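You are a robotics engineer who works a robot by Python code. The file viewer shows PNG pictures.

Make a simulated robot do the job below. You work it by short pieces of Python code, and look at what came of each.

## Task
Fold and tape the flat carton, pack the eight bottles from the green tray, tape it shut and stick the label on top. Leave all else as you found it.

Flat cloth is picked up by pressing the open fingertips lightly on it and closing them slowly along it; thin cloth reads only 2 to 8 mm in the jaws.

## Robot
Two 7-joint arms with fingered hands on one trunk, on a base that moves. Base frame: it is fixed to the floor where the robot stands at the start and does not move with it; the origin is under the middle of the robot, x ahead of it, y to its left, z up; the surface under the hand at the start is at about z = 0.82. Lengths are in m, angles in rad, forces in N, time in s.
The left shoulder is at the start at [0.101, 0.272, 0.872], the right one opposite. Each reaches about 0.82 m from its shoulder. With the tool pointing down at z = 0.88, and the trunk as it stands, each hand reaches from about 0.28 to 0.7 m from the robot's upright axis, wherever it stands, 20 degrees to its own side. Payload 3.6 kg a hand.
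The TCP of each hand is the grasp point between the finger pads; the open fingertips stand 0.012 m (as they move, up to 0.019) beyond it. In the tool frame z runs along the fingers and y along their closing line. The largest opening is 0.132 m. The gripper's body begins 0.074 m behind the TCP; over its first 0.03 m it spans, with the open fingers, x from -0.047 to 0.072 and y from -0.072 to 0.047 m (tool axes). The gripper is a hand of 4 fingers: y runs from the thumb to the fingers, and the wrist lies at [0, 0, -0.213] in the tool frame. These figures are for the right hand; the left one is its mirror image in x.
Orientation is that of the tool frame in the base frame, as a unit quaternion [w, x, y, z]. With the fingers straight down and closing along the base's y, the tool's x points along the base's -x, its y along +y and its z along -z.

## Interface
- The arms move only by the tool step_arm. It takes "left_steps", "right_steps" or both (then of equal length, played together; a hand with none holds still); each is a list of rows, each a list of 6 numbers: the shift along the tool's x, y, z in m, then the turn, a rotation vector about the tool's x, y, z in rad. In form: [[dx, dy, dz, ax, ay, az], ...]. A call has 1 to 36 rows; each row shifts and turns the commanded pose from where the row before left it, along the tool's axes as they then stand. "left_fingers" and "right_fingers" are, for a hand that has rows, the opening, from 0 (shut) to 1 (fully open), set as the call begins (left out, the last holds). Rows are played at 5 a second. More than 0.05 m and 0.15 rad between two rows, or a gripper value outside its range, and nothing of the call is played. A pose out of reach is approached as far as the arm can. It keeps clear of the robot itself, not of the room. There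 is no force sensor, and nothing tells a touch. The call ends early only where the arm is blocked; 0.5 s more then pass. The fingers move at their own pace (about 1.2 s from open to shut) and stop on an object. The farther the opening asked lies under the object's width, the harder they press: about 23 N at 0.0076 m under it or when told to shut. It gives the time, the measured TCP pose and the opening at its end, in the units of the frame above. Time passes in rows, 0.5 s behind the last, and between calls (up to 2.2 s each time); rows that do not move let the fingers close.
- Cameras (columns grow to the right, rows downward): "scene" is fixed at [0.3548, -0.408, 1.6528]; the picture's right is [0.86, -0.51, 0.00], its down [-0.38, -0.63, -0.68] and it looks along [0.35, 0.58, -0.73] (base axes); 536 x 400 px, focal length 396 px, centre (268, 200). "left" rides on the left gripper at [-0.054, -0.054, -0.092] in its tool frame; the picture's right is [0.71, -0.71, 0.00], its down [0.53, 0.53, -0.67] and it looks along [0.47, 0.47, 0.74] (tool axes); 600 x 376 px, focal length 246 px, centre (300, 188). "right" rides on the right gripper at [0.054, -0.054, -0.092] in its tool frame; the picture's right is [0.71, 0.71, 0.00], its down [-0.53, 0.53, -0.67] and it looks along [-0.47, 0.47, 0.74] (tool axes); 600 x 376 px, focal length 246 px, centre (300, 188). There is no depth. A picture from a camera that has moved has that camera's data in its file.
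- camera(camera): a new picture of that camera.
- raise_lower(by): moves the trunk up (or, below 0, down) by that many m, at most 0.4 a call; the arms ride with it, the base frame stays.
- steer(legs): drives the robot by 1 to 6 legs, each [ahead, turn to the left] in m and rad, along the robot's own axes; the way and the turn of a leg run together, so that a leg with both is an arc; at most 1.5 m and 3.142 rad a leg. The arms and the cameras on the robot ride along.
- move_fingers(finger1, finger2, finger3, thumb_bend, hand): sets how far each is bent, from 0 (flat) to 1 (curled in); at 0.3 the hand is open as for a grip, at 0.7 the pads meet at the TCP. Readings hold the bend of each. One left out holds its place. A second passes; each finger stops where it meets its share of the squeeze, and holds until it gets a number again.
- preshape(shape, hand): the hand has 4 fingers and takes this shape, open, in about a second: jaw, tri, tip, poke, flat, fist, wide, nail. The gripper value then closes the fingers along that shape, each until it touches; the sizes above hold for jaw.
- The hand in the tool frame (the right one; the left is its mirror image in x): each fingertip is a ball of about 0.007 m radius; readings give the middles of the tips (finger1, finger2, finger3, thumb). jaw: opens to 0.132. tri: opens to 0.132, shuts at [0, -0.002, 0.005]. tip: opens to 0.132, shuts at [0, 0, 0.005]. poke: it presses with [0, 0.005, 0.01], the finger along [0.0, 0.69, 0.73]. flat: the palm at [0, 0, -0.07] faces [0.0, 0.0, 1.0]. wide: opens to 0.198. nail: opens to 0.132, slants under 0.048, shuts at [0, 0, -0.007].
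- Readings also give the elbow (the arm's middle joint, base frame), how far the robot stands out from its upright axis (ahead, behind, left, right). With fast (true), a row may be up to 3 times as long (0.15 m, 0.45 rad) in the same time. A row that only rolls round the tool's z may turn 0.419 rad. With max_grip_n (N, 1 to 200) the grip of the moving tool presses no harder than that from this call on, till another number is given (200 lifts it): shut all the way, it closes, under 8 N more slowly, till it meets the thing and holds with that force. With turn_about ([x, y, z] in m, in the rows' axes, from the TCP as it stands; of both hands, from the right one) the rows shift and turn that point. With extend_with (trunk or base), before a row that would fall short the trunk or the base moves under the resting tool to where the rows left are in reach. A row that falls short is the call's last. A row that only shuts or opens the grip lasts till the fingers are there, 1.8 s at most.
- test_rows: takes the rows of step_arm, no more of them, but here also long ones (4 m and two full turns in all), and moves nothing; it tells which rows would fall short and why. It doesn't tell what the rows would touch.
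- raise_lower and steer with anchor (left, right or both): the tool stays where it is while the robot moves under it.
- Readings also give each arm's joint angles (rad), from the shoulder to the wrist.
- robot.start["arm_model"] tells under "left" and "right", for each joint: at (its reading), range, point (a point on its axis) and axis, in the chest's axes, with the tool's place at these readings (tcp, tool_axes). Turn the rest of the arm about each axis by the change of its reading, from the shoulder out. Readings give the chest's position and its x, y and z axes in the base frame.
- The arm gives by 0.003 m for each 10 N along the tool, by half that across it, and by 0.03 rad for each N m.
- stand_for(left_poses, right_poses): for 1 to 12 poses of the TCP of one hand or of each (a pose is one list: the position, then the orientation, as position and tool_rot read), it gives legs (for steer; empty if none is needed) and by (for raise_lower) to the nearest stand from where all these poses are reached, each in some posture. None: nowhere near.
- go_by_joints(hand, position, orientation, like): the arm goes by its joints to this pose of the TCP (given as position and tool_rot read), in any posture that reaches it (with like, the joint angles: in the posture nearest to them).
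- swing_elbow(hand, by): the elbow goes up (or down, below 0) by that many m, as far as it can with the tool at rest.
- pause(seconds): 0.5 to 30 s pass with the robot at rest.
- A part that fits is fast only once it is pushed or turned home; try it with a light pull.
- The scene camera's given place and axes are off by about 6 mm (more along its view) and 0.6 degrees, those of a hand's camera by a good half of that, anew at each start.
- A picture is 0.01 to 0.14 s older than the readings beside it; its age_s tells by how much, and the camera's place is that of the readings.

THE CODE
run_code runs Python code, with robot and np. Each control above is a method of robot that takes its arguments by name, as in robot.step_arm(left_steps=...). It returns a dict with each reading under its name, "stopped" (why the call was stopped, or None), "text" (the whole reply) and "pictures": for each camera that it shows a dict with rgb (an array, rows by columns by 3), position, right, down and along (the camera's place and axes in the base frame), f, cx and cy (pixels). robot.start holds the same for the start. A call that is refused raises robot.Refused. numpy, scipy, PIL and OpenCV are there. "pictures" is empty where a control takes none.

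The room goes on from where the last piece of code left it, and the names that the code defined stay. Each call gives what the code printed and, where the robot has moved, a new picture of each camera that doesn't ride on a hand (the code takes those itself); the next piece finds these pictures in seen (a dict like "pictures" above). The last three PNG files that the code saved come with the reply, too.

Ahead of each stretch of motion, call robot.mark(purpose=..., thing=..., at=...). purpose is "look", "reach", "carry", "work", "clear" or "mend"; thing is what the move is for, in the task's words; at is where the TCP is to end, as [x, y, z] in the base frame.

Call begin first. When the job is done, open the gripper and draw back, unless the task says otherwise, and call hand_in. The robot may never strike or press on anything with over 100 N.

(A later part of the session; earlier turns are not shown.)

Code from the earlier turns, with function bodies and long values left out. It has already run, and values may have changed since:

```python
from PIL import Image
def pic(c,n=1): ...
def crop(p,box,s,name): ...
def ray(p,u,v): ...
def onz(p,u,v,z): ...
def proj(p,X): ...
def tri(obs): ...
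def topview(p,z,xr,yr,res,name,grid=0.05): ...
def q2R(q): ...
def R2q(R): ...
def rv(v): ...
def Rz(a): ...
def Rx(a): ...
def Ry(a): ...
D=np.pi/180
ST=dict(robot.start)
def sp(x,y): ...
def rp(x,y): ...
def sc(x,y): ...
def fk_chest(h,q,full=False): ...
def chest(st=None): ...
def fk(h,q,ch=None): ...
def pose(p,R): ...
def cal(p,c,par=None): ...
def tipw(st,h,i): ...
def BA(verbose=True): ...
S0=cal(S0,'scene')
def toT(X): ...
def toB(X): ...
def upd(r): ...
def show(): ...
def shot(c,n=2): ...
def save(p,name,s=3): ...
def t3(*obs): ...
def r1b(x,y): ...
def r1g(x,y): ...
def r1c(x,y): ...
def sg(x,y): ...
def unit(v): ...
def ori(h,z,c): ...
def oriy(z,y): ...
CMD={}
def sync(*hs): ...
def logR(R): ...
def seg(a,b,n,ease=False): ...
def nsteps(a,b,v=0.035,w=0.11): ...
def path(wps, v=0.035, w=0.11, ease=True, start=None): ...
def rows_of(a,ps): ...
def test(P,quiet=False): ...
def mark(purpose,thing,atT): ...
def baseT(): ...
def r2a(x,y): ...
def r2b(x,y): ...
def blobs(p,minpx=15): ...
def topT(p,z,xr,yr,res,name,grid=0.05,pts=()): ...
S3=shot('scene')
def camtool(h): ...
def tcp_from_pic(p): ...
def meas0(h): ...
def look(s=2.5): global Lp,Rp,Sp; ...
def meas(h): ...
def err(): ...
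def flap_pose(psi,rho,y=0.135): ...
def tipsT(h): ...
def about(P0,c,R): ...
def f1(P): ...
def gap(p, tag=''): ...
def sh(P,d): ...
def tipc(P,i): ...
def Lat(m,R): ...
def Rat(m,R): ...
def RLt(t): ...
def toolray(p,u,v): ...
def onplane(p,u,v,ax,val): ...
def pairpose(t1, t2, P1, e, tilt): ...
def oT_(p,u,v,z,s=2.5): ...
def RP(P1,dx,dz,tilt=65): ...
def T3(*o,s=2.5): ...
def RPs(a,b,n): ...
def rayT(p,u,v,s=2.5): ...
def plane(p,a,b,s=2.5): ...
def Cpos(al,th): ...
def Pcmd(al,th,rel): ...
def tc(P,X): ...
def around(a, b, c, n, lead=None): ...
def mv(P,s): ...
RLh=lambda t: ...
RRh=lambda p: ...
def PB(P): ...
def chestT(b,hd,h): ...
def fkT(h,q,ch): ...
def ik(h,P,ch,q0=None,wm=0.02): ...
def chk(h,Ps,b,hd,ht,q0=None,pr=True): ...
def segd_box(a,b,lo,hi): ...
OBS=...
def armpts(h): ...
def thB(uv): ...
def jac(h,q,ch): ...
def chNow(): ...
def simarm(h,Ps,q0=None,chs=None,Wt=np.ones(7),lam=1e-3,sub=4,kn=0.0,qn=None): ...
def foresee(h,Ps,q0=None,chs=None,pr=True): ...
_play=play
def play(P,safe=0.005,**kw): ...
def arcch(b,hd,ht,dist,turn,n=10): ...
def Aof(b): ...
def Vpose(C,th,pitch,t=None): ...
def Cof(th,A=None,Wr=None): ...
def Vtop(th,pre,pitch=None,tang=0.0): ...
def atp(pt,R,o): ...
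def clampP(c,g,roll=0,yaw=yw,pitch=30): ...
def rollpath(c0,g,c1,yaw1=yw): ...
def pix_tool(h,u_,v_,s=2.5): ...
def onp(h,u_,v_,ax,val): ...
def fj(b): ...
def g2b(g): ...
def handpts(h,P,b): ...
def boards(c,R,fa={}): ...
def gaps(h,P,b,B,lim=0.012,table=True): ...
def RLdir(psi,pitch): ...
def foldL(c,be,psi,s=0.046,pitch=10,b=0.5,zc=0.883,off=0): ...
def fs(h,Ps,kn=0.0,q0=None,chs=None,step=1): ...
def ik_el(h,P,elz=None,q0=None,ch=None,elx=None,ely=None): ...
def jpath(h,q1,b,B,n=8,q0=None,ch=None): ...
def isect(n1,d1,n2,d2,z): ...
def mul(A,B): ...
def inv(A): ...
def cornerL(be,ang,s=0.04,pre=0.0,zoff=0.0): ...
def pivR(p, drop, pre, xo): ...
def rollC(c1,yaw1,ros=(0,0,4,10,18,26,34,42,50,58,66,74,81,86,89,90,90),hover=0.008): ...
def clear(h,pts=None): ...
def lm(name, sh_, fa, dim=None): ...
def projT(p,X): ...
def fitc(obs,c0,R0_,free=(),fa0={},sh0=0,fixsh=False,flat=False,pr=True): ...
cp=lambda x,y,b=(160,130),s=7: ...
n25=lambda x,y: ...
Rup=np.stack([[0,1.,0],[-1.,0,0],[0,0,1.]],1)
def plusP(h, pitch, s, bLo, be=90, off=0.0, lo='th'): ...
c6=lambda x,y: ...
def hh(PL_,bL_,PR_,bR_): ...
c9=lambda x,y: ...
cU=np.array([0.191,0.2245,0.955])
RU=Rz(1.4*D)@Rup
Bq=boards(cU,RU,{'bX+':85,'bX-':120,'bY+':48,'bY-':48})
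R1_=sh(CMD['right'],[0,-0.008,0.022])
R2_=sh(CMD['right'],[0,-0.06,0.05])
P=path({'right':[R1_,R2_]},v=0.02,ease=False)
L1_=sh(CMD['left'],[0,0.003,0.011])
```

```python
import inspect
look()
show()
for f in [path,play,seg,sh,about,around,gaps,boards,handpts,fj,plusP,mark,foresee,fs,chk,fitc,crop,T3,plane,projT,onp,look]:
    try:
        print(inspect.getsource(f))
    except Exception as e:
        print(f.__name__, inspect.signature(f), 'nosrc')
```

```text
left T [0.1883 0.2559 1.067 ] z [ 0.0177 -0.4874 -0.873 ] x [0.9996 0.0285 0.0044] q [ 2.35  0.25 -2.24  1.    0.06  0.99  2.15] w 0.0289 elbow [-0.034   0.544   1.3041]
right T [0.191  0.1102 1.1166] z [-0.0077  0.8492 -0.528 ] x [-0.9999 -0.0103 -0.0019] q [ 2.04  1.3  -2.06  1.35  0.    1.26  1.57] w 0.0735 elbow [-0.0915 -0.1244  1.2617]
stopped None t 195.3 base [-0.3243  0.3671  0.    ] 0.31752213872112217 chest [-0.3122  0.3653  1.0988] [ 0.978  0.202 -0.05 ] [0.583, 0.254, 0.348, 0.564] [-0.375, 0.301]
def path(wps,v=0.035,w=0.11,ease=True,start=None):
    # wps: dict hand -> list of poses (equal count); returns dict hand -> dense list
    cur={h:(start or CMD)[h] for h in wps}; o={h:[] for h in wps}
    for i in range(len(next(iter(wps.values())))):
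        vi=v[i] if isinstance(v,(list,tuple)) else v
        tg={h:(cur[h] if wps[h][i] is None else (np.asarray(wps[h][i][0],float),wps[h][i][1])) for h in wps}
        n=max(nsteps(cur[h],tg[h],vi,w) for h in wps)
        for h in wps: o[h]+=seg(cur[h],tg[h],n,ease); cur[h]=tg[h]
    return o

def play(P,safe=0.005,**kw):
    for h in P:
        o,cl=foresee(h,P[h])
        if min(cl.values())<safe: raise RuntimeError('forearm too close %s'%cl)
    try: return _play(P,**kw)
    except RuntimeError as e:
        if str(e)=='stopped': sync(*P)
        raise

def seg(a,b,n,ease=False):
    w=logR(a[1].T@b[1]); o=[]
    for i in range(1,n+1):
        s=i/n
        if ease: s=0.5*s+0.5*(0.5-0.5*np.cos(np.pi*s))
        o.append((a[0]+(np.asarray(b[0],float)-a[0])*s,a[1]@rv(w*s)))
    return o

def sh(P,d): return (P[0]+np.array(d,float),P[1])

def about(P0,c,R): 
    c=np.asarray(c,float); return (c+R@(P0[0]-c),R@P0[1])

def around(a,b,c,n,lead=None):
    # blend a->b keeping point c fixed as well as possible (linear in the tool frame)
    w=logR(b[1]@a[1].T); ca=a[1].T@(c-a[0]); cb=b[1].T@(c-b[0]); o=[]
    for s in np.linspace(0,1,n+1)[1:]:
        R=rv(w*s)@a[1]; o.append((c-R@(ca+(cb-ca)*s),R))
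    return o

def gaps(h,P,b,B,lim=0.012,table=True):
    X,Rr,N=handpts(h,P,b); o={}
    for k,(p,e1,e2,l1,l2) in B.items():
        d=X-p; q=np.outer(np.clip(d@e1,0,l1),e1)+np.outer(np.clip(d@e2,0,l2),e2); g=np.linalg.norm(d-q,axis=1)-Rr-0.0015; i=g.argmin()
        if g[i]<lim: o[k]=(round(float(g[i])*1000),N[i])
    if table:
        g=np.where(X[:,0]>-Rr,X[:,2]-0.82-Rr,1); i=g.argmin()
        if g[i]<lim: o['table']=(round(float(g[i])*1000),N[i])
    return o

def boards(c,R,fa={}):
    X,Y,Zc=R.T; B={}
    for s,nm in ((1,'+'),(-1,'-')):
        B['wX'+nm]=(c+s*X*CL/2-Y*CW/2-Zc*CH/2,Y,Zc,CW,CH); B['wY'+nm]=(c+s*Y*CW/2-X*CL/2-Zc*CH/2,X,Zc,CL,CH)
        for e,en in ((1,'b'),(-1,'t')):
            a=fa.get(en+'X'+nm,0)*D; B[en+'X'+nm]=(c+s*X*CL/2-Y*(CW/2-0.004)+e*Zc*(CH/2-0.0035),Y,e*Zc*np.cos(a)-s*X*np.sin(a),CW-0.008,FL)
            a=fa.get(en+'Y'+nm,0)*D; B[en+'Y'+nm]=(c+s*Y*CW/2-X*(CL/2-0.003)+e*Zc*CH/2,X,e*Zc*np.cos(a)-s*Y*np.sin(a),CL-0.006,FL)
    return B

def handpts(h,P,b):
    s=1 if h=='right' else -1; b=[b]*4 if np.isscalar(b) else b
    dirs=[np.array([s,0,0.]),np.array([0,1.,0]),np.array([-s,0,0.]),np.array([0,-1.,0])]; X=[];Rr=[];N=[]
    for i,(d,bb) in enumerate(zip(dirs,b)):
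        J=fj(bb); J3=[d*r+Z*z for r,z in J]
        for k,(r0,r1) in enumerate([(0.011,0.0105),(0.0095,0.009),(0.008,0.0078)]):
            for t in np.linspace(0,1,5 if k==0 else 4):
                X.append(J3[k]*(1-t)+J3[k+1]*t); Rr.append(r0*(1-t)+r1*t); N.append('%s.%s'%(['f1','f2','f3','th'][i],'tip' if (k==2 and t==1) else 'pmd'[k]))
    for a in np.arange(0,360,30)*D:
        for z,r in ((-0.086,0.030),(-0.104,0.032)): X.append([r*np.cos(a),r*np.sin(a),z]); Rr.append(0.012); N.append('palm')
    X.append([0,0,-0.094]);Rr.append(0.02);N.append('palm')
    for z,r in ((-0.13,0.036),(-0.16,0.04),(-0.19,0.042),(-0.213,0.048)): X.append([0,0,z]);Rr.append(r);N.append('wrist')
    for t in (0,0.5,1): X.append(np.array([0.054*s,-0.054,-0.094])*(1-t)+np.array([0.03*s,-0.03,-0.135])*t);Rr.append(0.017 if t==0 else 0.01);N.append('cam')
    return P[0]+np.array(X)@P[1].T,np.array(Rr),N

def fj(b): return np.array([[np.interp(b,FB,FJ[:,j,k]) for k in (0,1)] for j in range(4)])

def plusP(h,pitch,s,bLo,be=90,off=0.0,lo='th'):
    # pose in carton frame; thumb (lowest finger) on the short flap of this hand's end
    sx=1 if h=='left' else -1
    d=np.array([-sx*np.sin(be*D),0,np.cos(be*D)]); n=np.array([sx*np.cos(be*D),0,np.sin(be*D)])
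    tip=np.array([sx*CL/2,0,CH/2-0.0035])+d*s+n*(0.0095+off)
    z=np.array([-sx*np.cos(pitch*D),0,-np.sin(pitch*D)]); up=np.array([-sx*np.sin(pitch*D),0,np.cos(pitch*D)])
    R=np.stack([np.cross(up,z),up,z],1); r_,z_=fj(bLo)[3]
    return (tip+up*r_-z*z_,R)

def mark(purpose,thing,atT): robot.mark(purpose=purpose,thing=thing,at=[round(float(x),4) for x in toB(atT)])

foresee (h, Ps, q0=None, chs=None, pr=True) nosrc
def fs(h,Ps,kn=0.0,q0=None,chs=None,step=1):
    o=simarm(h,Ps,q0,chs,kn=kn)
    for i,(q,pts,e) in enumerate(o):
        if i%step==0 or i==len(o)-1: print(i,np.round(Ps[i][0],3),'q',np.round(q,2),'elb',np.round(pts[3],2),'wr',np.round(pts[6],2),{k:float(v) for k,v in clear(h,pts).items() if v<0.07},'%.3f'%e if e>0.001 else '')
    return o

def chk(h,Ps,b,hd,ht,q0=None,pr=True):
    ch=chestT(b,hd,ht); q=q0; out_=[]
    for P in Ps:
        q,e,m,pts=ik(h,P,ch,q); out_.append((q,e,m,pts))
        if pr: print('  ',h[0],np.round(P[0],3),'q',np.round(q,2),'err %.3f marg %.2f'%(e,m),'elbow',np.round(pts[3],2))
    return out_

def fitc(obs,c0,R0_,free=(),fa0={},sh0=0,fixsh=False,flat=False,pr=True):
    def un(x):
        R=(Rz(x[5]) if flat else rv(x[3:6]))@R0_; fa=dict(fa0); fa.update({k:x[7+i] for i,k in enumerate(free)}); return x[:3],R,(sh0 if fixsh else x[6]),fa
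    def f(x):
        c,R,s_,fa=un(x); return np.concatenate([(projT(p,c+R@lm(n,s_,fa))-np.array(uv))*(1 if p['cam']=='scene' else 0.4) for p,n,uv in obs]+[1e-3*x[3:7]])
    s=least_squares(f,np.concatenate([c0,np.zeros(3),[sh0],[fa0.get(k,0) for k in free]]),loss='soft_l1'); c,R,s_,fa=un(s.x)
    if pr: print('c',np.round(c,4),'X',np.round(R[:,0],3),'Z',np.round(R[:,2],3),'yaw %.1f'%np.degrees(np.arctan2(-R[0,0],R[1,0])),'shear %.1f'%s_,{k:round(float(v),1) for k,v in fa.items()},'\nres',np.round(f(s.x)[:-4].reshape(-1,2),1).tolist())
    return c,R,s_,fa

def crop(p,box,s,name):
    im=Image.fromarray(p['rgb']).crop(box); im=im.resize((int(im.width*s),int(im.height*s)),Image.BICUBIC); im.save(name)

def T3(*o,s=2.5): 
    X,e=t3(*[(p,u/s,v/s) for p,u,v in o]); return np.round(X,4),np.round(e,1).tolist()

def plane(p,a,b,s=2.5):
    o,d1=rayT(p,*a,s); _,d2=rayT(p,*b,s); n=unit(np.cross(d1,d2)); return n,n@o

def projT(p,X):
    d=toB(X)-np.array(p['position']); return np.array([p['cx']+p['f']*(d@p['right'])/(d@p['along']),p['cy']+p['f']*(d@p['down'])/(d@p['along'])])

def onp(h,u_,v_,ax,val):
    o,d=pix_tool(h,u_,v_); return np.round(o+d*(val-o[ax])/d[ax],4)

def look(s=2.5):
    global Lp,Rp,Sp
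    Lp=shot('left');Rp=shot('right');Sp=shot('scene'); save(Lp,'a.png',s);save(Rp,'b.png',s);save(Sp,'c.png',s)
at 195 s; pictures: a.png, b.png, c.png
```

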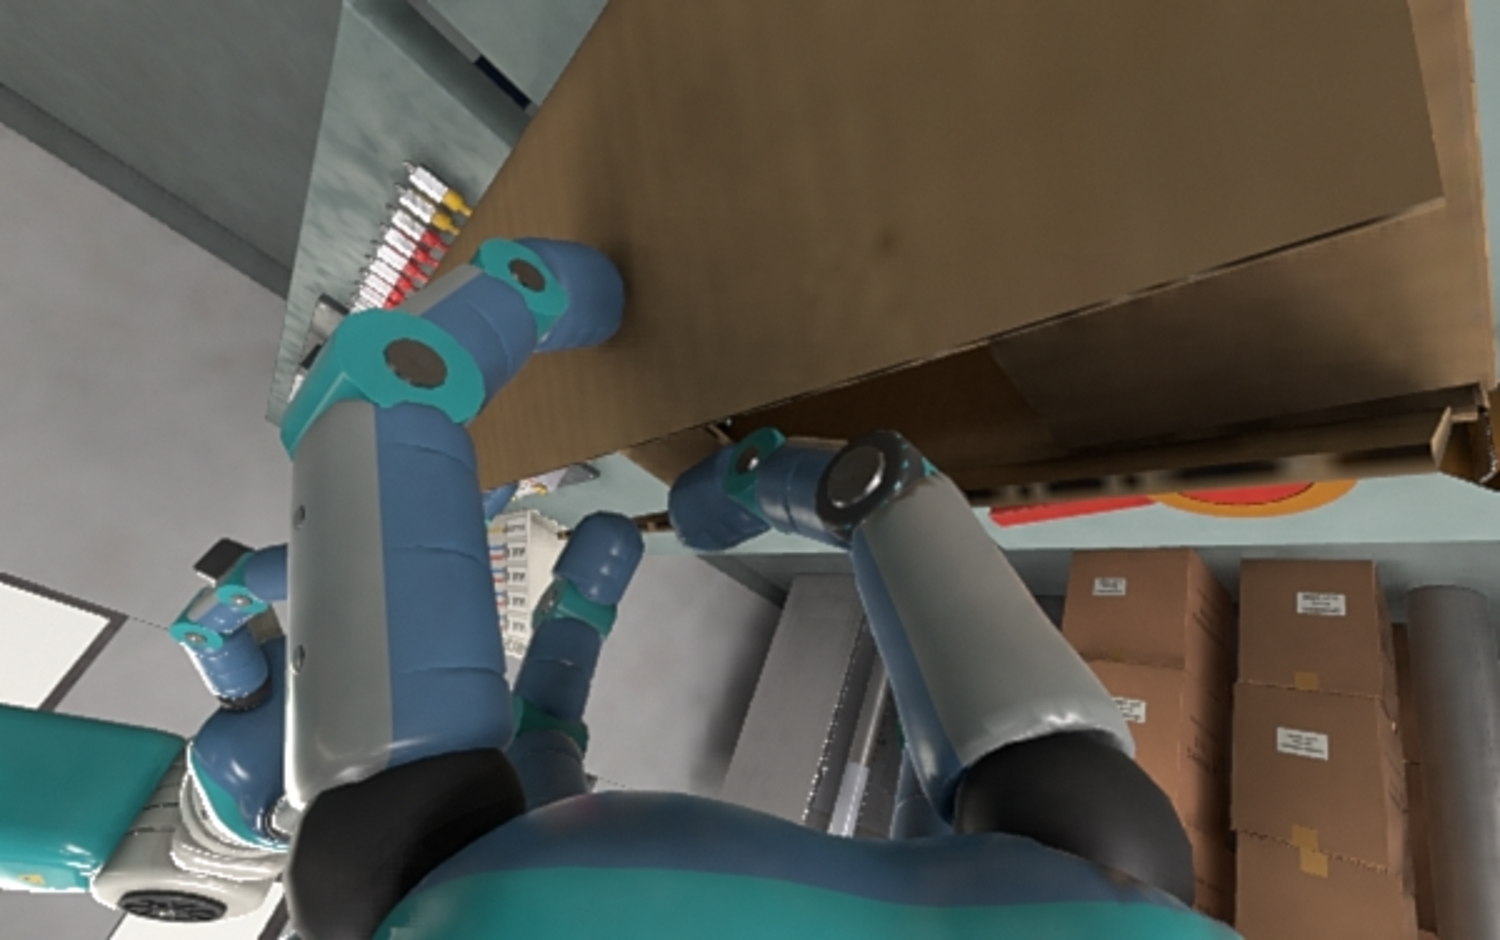

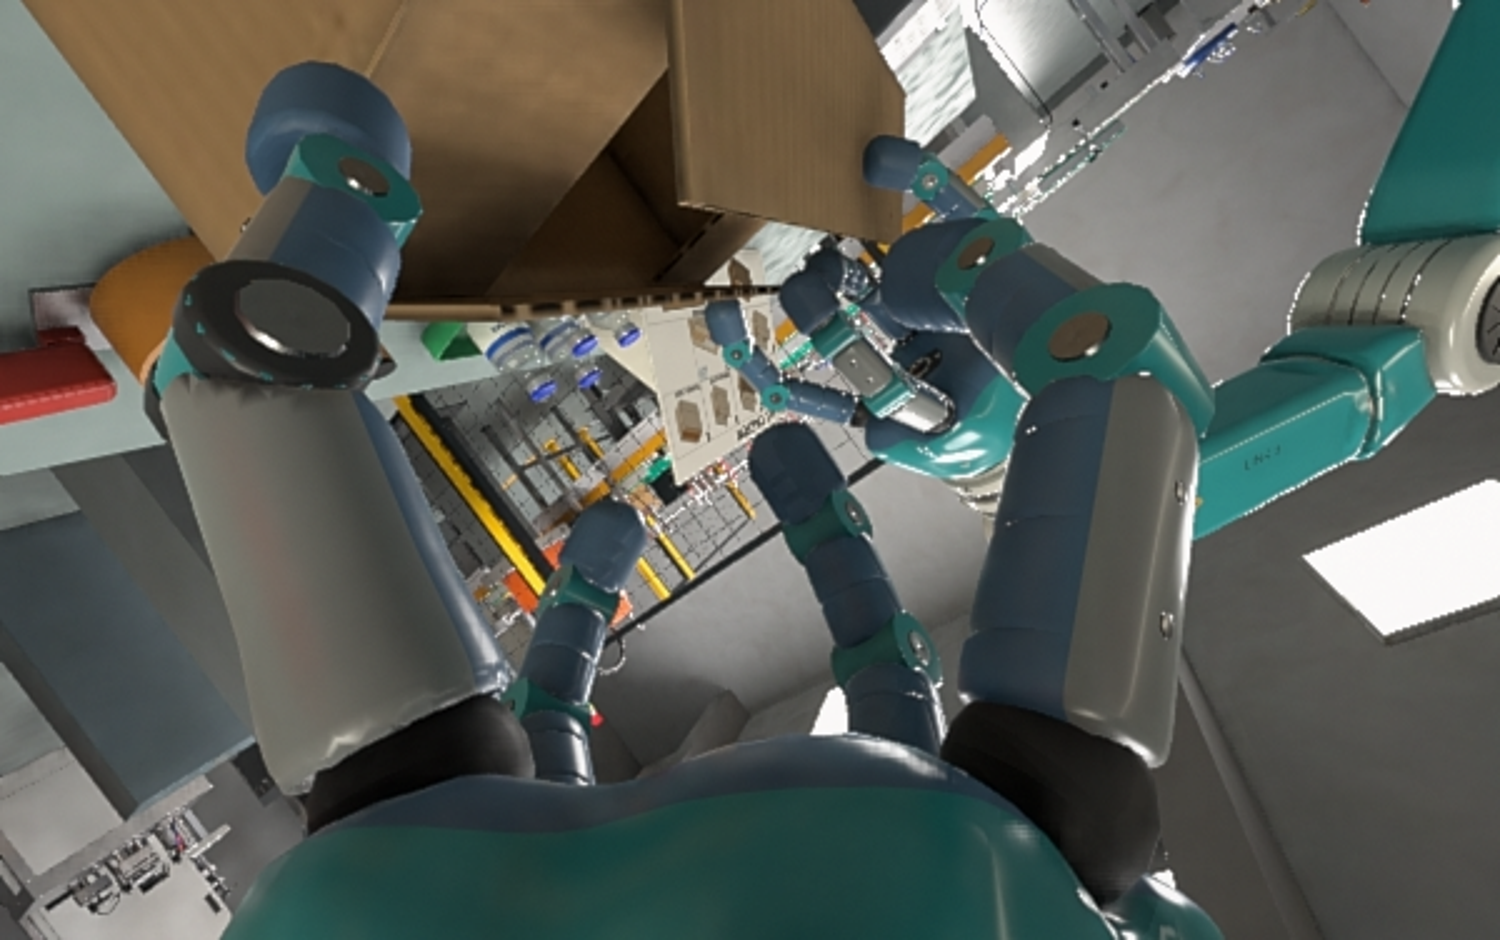

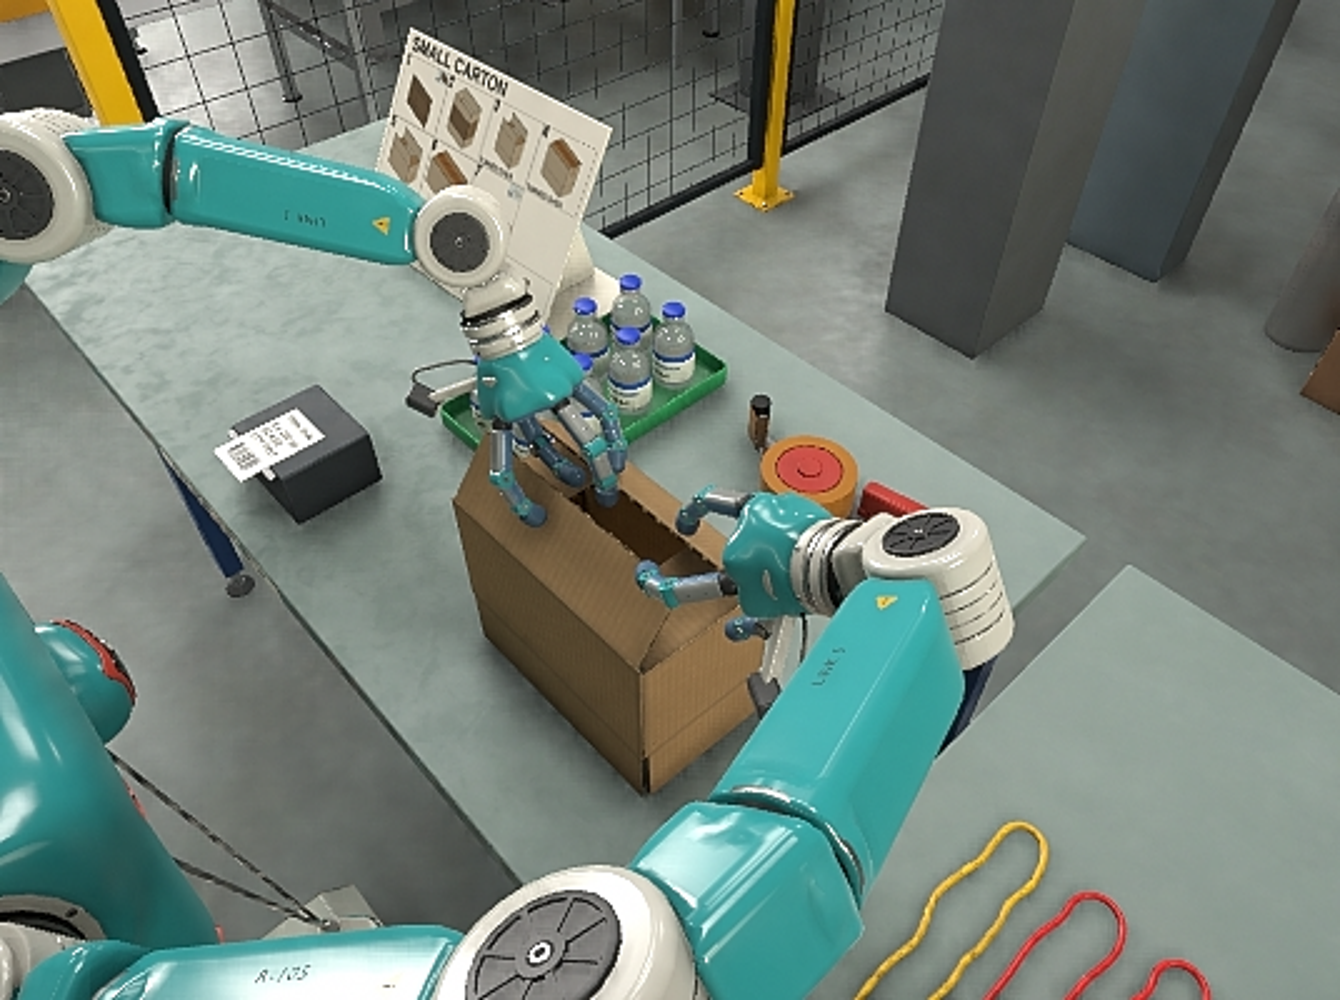

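```python
for b in [0,0.1,0.2,0.3,0.4,0.5,0.55,0.6,0.65,0.7,0.8,0.9,1.0]:
    print(b,np.round(fj(b),3).tolist())
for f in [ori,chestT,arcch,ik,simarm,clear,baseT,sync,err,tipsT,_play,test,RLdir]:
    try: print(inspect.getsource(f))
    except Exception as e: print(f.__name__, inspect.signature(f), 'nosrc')
print(OBS)
print([ (j['range']) for j in robot.start['arm_model']['right']['joints']] if 'joints' in robot.start['arm_model']['right'] else robot.start['arm_model']['right'])
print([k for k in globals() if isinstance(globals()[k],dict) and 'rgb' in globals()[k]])
import os; print(os.getcwd(), os.listdir('.'))
```

```text
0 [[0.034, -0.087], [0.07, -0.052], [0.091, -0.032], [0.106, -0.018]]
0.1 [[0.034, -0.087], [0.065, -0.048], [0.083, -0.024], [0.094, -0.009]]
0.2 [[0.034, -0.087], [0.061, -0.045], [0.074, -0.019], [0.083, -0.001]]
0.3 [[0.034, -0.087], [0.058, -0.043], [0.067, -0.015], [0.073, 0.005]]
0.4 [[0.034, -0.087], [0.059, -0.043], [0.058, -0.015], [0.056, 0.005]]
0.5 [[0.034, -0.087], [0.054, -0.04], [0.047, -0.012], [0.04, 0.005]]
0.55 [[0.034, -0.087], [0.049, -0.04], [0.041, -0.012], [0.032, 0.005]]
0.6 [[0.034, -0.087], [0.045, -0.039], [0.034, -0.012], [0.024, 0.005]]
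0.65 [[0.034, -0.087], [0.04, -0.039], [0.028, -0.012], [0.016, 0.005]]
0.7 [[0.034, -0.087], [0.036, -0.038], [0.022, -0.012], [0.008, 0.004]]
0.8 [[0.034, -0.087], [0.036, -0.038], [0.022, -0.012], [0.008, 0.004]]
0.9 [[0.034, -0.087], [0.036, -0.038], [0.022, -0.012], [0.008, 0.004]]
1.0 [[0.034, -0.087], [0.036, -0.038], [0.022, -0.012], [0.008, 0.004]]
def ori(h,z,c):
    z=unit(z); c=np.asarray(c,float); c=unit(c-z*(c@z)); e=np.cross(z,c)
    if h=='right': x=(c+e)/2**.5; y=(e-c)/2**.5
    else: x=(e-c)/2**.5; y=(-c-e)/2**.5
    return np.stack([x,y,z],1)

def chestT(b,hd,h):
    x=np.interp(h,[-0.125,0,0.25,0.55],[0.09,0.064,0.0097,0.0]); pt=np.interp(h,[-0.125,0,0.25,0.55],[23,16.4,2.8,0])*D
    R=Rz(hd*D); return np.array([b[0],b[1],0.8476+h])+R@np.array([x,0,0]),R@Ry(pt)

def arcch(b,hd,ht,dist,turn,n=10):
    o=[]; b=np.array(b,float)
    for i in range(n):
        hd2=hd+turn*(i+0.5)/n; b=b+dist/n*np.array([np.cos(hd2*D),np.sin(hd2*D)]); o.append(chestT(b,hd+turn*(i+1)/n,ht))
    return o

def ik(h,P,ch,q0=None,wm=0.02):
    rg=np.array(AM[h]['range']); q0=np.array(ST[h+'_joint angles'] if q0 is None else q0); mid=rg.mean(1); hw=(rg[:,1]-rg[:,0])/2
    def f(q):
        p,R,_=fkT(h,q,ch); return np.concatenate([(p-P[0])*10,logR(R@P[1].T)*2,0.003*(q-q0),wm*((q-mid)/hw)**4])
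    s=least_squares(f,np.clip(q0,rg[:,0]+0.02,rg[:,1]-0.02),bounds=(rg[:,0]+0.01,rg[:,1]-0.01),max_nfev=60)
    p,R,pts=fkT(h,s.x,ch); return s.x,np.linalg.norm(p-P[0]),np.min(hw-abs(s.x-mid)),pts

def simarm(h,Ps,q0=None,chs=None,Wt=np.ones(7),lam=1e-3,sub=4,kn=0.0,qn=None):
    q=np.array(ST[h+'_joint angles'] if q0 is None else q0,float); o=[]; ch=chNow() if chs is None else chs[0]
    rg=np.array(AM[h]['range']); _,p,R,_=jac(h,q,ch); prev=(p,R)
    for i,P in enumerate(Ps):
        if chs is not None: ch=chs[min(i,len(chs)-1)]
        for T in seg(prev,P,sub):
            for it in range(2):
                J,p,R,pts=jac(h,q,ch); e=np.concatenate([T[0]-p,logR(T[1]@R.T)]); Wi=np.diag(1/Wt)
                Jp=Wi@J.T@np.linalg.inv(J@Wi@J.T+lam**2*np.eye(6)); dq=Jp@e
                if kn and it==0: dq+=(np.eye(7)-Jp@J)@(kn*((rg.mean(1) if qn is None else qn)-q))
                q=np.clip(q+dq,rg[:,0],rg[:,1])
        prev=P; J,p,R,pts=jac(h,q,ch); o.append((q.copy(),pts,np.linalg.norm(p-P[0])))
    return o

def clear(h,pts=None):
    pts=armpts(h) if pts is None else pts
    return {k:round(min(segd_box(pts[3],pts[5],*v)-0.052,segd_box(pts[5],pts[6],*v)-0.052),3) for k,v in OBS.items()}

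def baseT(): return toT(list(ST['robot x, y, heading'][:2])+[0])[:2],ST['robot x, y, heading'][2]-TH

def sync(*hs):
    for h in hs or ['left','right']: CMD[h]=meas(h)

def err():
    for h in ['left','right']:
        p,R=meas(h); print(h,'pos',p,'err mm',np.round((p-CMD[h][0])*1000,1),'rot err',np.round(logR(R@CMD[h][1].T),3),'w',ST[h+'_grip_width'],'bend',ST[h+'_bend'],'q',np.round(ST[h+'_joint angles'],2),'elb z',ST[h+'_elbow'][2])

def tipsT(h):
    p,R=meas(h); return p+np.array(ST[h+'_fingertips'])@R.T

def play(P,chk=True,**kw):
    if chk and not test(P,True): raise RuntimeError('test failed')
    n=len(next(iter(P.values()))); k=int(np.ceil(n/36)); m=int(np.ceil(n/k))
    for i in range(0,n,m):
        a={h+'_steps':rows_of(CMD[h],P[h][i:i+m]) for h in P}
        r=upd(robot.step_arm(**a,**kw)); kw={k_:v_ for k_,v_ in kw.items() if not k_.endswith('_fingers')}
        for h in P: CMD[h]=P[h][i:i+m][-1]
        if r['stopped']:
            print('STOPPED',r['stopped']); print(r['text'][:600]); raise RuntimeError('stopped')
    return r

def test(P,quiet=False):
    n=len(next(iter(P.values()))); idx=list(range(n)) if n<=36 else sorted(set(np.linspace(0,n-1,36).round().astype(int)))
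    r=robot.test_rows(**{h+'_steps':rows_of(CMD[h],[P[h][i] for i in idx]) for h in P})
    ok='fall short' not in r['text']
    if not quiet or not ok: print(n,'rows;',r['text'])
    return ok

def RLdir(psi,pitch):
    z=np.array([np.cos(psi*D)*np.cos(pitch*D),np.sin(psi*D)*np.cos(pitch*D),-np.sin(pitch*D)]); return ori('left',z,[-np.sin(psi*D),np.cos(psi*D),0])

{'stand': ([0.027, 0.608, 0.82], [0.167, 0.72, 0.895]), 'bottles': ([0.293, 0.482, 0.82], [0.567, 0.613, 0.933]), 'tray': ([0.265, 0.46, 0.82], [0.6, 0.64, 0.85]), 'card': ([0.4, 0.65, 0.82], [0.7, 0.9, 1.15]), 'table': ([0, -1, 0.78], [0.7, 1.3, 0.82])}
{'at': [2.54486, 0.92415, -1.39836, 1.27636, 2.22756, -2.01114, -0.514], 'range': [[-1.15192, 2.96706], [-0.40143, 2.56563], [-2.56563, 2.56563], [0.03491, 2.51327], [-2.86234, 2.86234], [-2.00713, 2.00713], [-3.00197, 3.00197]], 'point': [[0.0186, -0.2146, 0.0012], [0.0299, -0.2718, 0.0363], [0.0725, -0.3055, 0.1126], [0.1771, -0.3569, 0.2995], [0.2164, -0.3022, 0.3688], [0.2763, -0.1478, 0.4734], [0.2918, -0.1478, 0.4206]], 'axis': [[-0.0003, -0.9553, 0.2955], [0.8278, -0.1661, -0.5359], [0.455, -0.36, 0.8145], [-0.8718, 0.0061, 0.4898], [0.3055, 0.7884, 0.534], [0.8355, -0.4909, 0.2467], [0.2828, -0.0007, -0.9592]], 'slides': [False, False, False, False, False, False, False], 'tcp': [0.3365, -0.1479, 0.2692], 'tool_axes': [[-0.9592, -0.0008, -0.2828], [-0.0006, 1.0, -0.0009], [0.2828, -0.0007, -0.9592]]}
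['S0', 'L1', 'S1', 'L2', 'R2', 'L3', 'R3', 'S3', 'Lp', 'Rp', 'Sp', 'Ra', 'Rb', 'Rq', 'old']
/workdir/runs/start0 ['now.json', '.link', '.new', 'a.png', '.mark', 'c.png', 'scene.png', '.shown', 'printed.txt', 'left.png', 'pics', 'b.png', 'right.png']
at 195 s; pictures: none, as the robot has not moved
```

```python
crop(S0,(285,145,405,245),11,'a.png'); crop(S3,(285,145,405,245),11,'b.png'); crop(Sp,(285,145,405,245),11,'c.png')
print(len(os.listdir('pics')), sorted(os.listdir('pics'))[:10])
```

```text
1736 ['000_left.json', '000_left.png', '000_right.json', '000_right.png', '000_scene.json', '000_scene.png', '001_scene.json', '001_scene.png', '002_scene.json', '002_scene.png']
at 195 s; pictures: a.png, b.png, c.png
```

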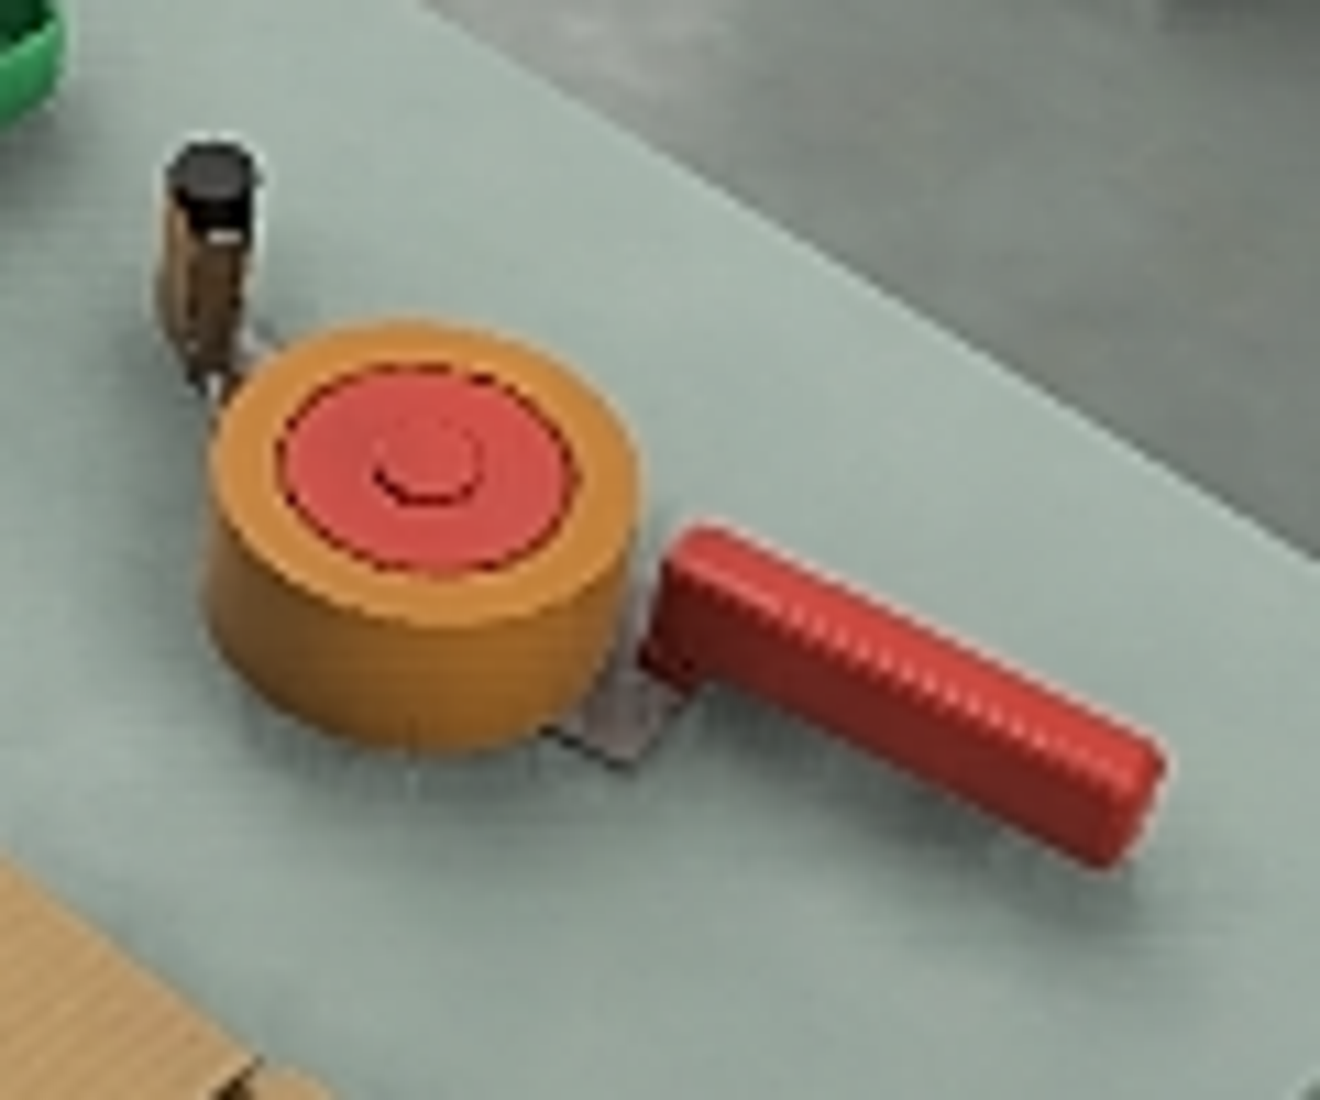

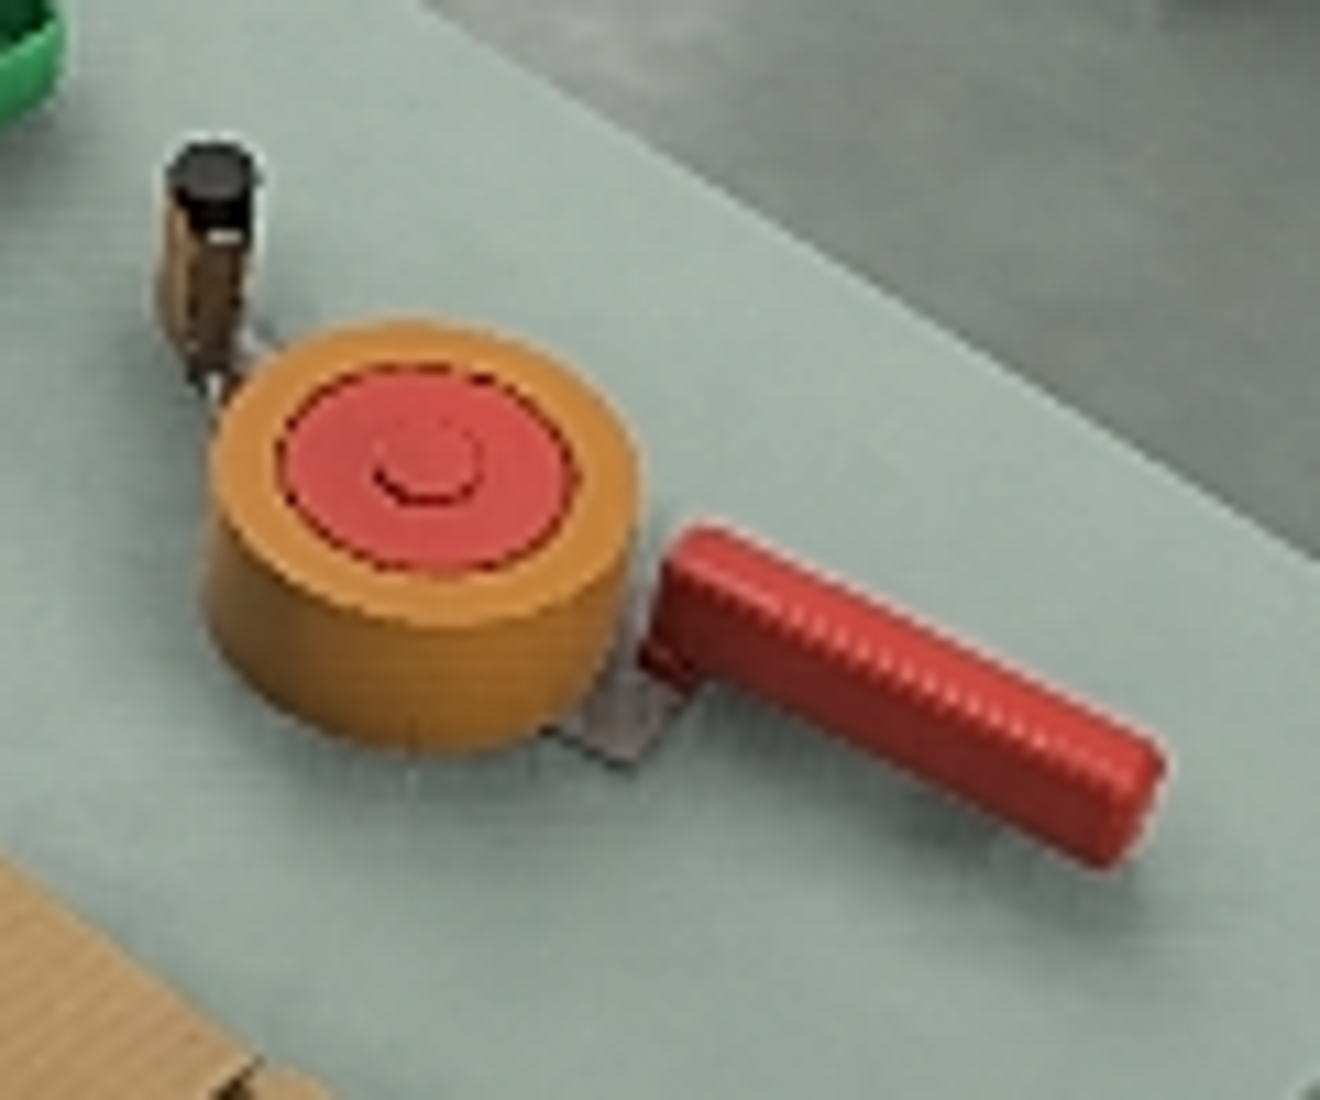

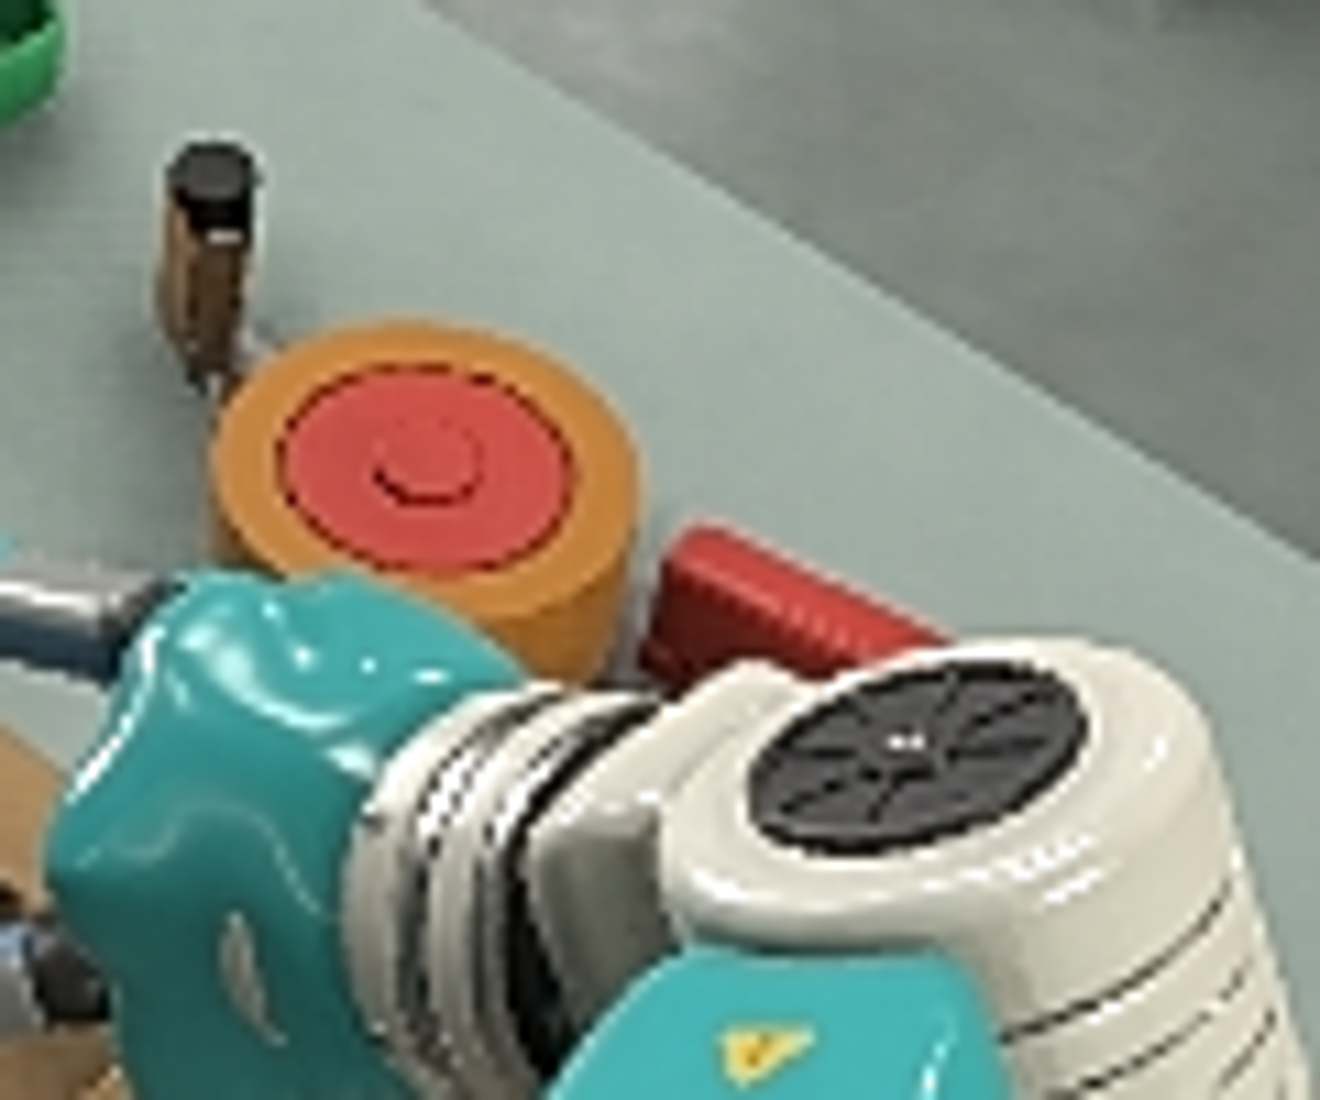

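```python
import json,glob
cands=[];seenpos=set()
for f in sorted(glob.glob('pics/*_right.json')+glob.glob('pics/*_left.json')):
    j=json.load(open(f)); key=tuple(np.round(j['position'],2))
    if key in seenpos: continue
    seenpos.add(key)
    X=np.array([0.543,0.361,0.85]); d=toB(X)-np.array(j['position'])
    if d@j['along']<0.05: continue
    uv=projT(j,X)
    if 10<uv[0]<590 and 10<uv[1]<366: cands.append((round(float(np.linalg.norm(d)),3),f,np.round(uv),np.round(toT(j['position']),2)))
cands.sort(key=lambda c:c[0]); print(len(cands))
tiles=[]
for c in cands[:48]:
    im=Image.open(c[1].replace('.json','.png')); u,v=c[2]
    tiles.append(im.crop((int(u-40),int(v-40),int(u+40),int(v+40))).resize((180,180),Image.BICUBIC))
M=Image.new('RGB',(180*8,180*6))
for i,t in enumerate(tiles): M.paste(t,(180*(i%8),180*(i//8)))
M.save('a.png')
for i,c in enumerate(cands[:48]): print(i,c)
```

```text
28
0 (0.517, 'pics/875_right.json', array([56., 53.]), array([0.17, 0.  , 0.87]))
1 (0.523, 'pics/888_right.json', array([62., 58.]), array([ 0.17, -0.01,  0.86]))
2 (0.544, 'pics/278_right.json', array([17., 41.]), array([0.12, 0.02, 0.89]))
3 (0.55, 'pics/1000_right.json', array([130., 163.]), array([0.14, 0.06, 1.07]))
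4 (0.551, 'pics/927_right.json', array([116., 154.]), array([0.14, 0.08, 1.09]))
5 (0.554, 'pics/913_right.json', array([115., 152.]), array([0.14, 0.08, 1.1 ]))
6 (0.557, 'pics/985_right.json', array([121., 153.]), array([0.14, 0.07, 1.09]))
7 (0.571, 'pics/139_right.json', array([ 51., 218.]), array([0.07, 0.06, 0.96]))
8 (0.577, 'pics/266_right.json', array([120., 181.]), array([0.06, 0.06, 0.94]))
9 (0.578, 'pics/332_right.json', array([36., 49.]), array([ 0.32, -0.16,  0.95]))
10 (0.579, 'pics/243_right.json', array([114., 183.]), array([0.05, 0.06, 0.93]))
11 (0.584, 'pics/204_right.json', array([110., 188.]), array([0.05, 0.05, 0.92]))
12 (0.586, 'pics/216_right.json', array([119., 153.]), array([0.06, 0.03, 0.9 ]))
13 (0.589, 'pics/128_right.json', array([ 17., 228.]), array([0.04, 0.06, 0.93]))
14 (0.592, 'pics/230_right.json', array([106., 182.]), array([0.04, 0.06, 0.92]))
15 (0.595, 'pics/290_right.json', array([15., 50.]), array([ 0.31, -0.18,  0.93]))
16 (0.603, 'pics/167_right.json', array([103., 181.]), array([0.03, 0.06, 0.92]))
17 (0.604, 'pics/1013_right.json', array([145., 137.]), array([0.14, 0.  , 1.12]))
18 (0.612, 'pics/900_right.json', array([185., 157.]), array([ 0.14, -0.01,  1.13]))
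19 (0.622, 'pics/037_right.json', array([256., 158.]), array([0.22, 0.18, 1.35]))
20 (0.635, 'pics/099_right.json', array([491., 231.]), array([ 0.14, -0.12,  0.98]))
21 (0.637, 'pics/088_right.json', array([507., 242.]), array([ 0.14, -0.13,  0.94]))
22 (0.64, 'pics/077_right.json', array([520., 249.]), array([ 0.14, -0.13,  0.92]))
23 (0.648, 'pics/064_right.json', array([509., 237.]), array([ 0.15, -0.14,  0.95]))
24 (0.652, 'pics/110_right.json', array([490., 224.]), array([ 0.14, -0.14,  0.98]))
25 (0.751, 'pics/000_right.json', array([296., 321.]), array([-0.05, -0.02,  1.1 ]))
26 (0.843, 'pics/113_right.json', array([542., 205.]), array([-0.08, -0.19,  0.98]))
27 (0.868, 'pics/029_right.json', array([297., 244.]), array([-0.05, -0.02,  1.35]))
at 195 s; pictures: a.png
```

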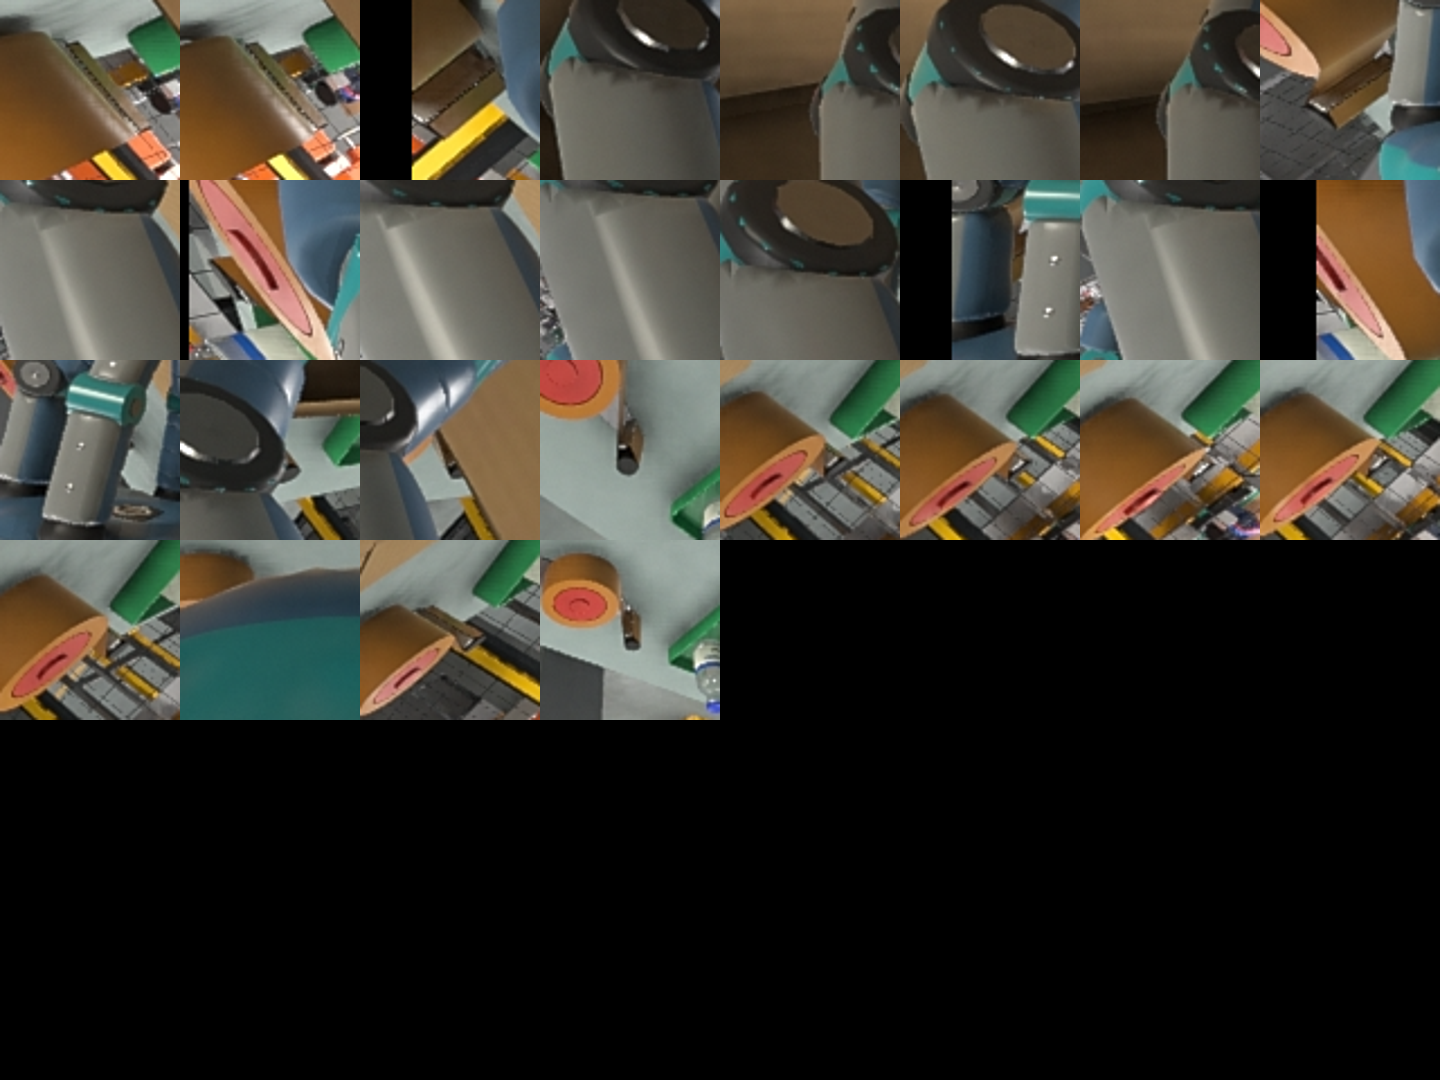

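```python
def ldp(n):
    j=json.load(open('pics/%s.json'%n)); j['rgb']=np.array(Image.open('pics/%s.png'%n).convert('RGB')); j['cam']=n.split('_')[1]; return j
g1,g2,g3=ldp('037_right'),ldp('139_right'),ldp('278_right')
crop(g1,(130,90,290,190),9,'a.png'); crop(g2,(0,160,100,260),10,'b.png'); crop(g3,(0,0,80,80),12,'c.png')
print(toT(Sp['position']))
```

```text
[-0.138  -0.2111  1.6495]
at 195 s; pictures: a.png, b.png, c.png
```

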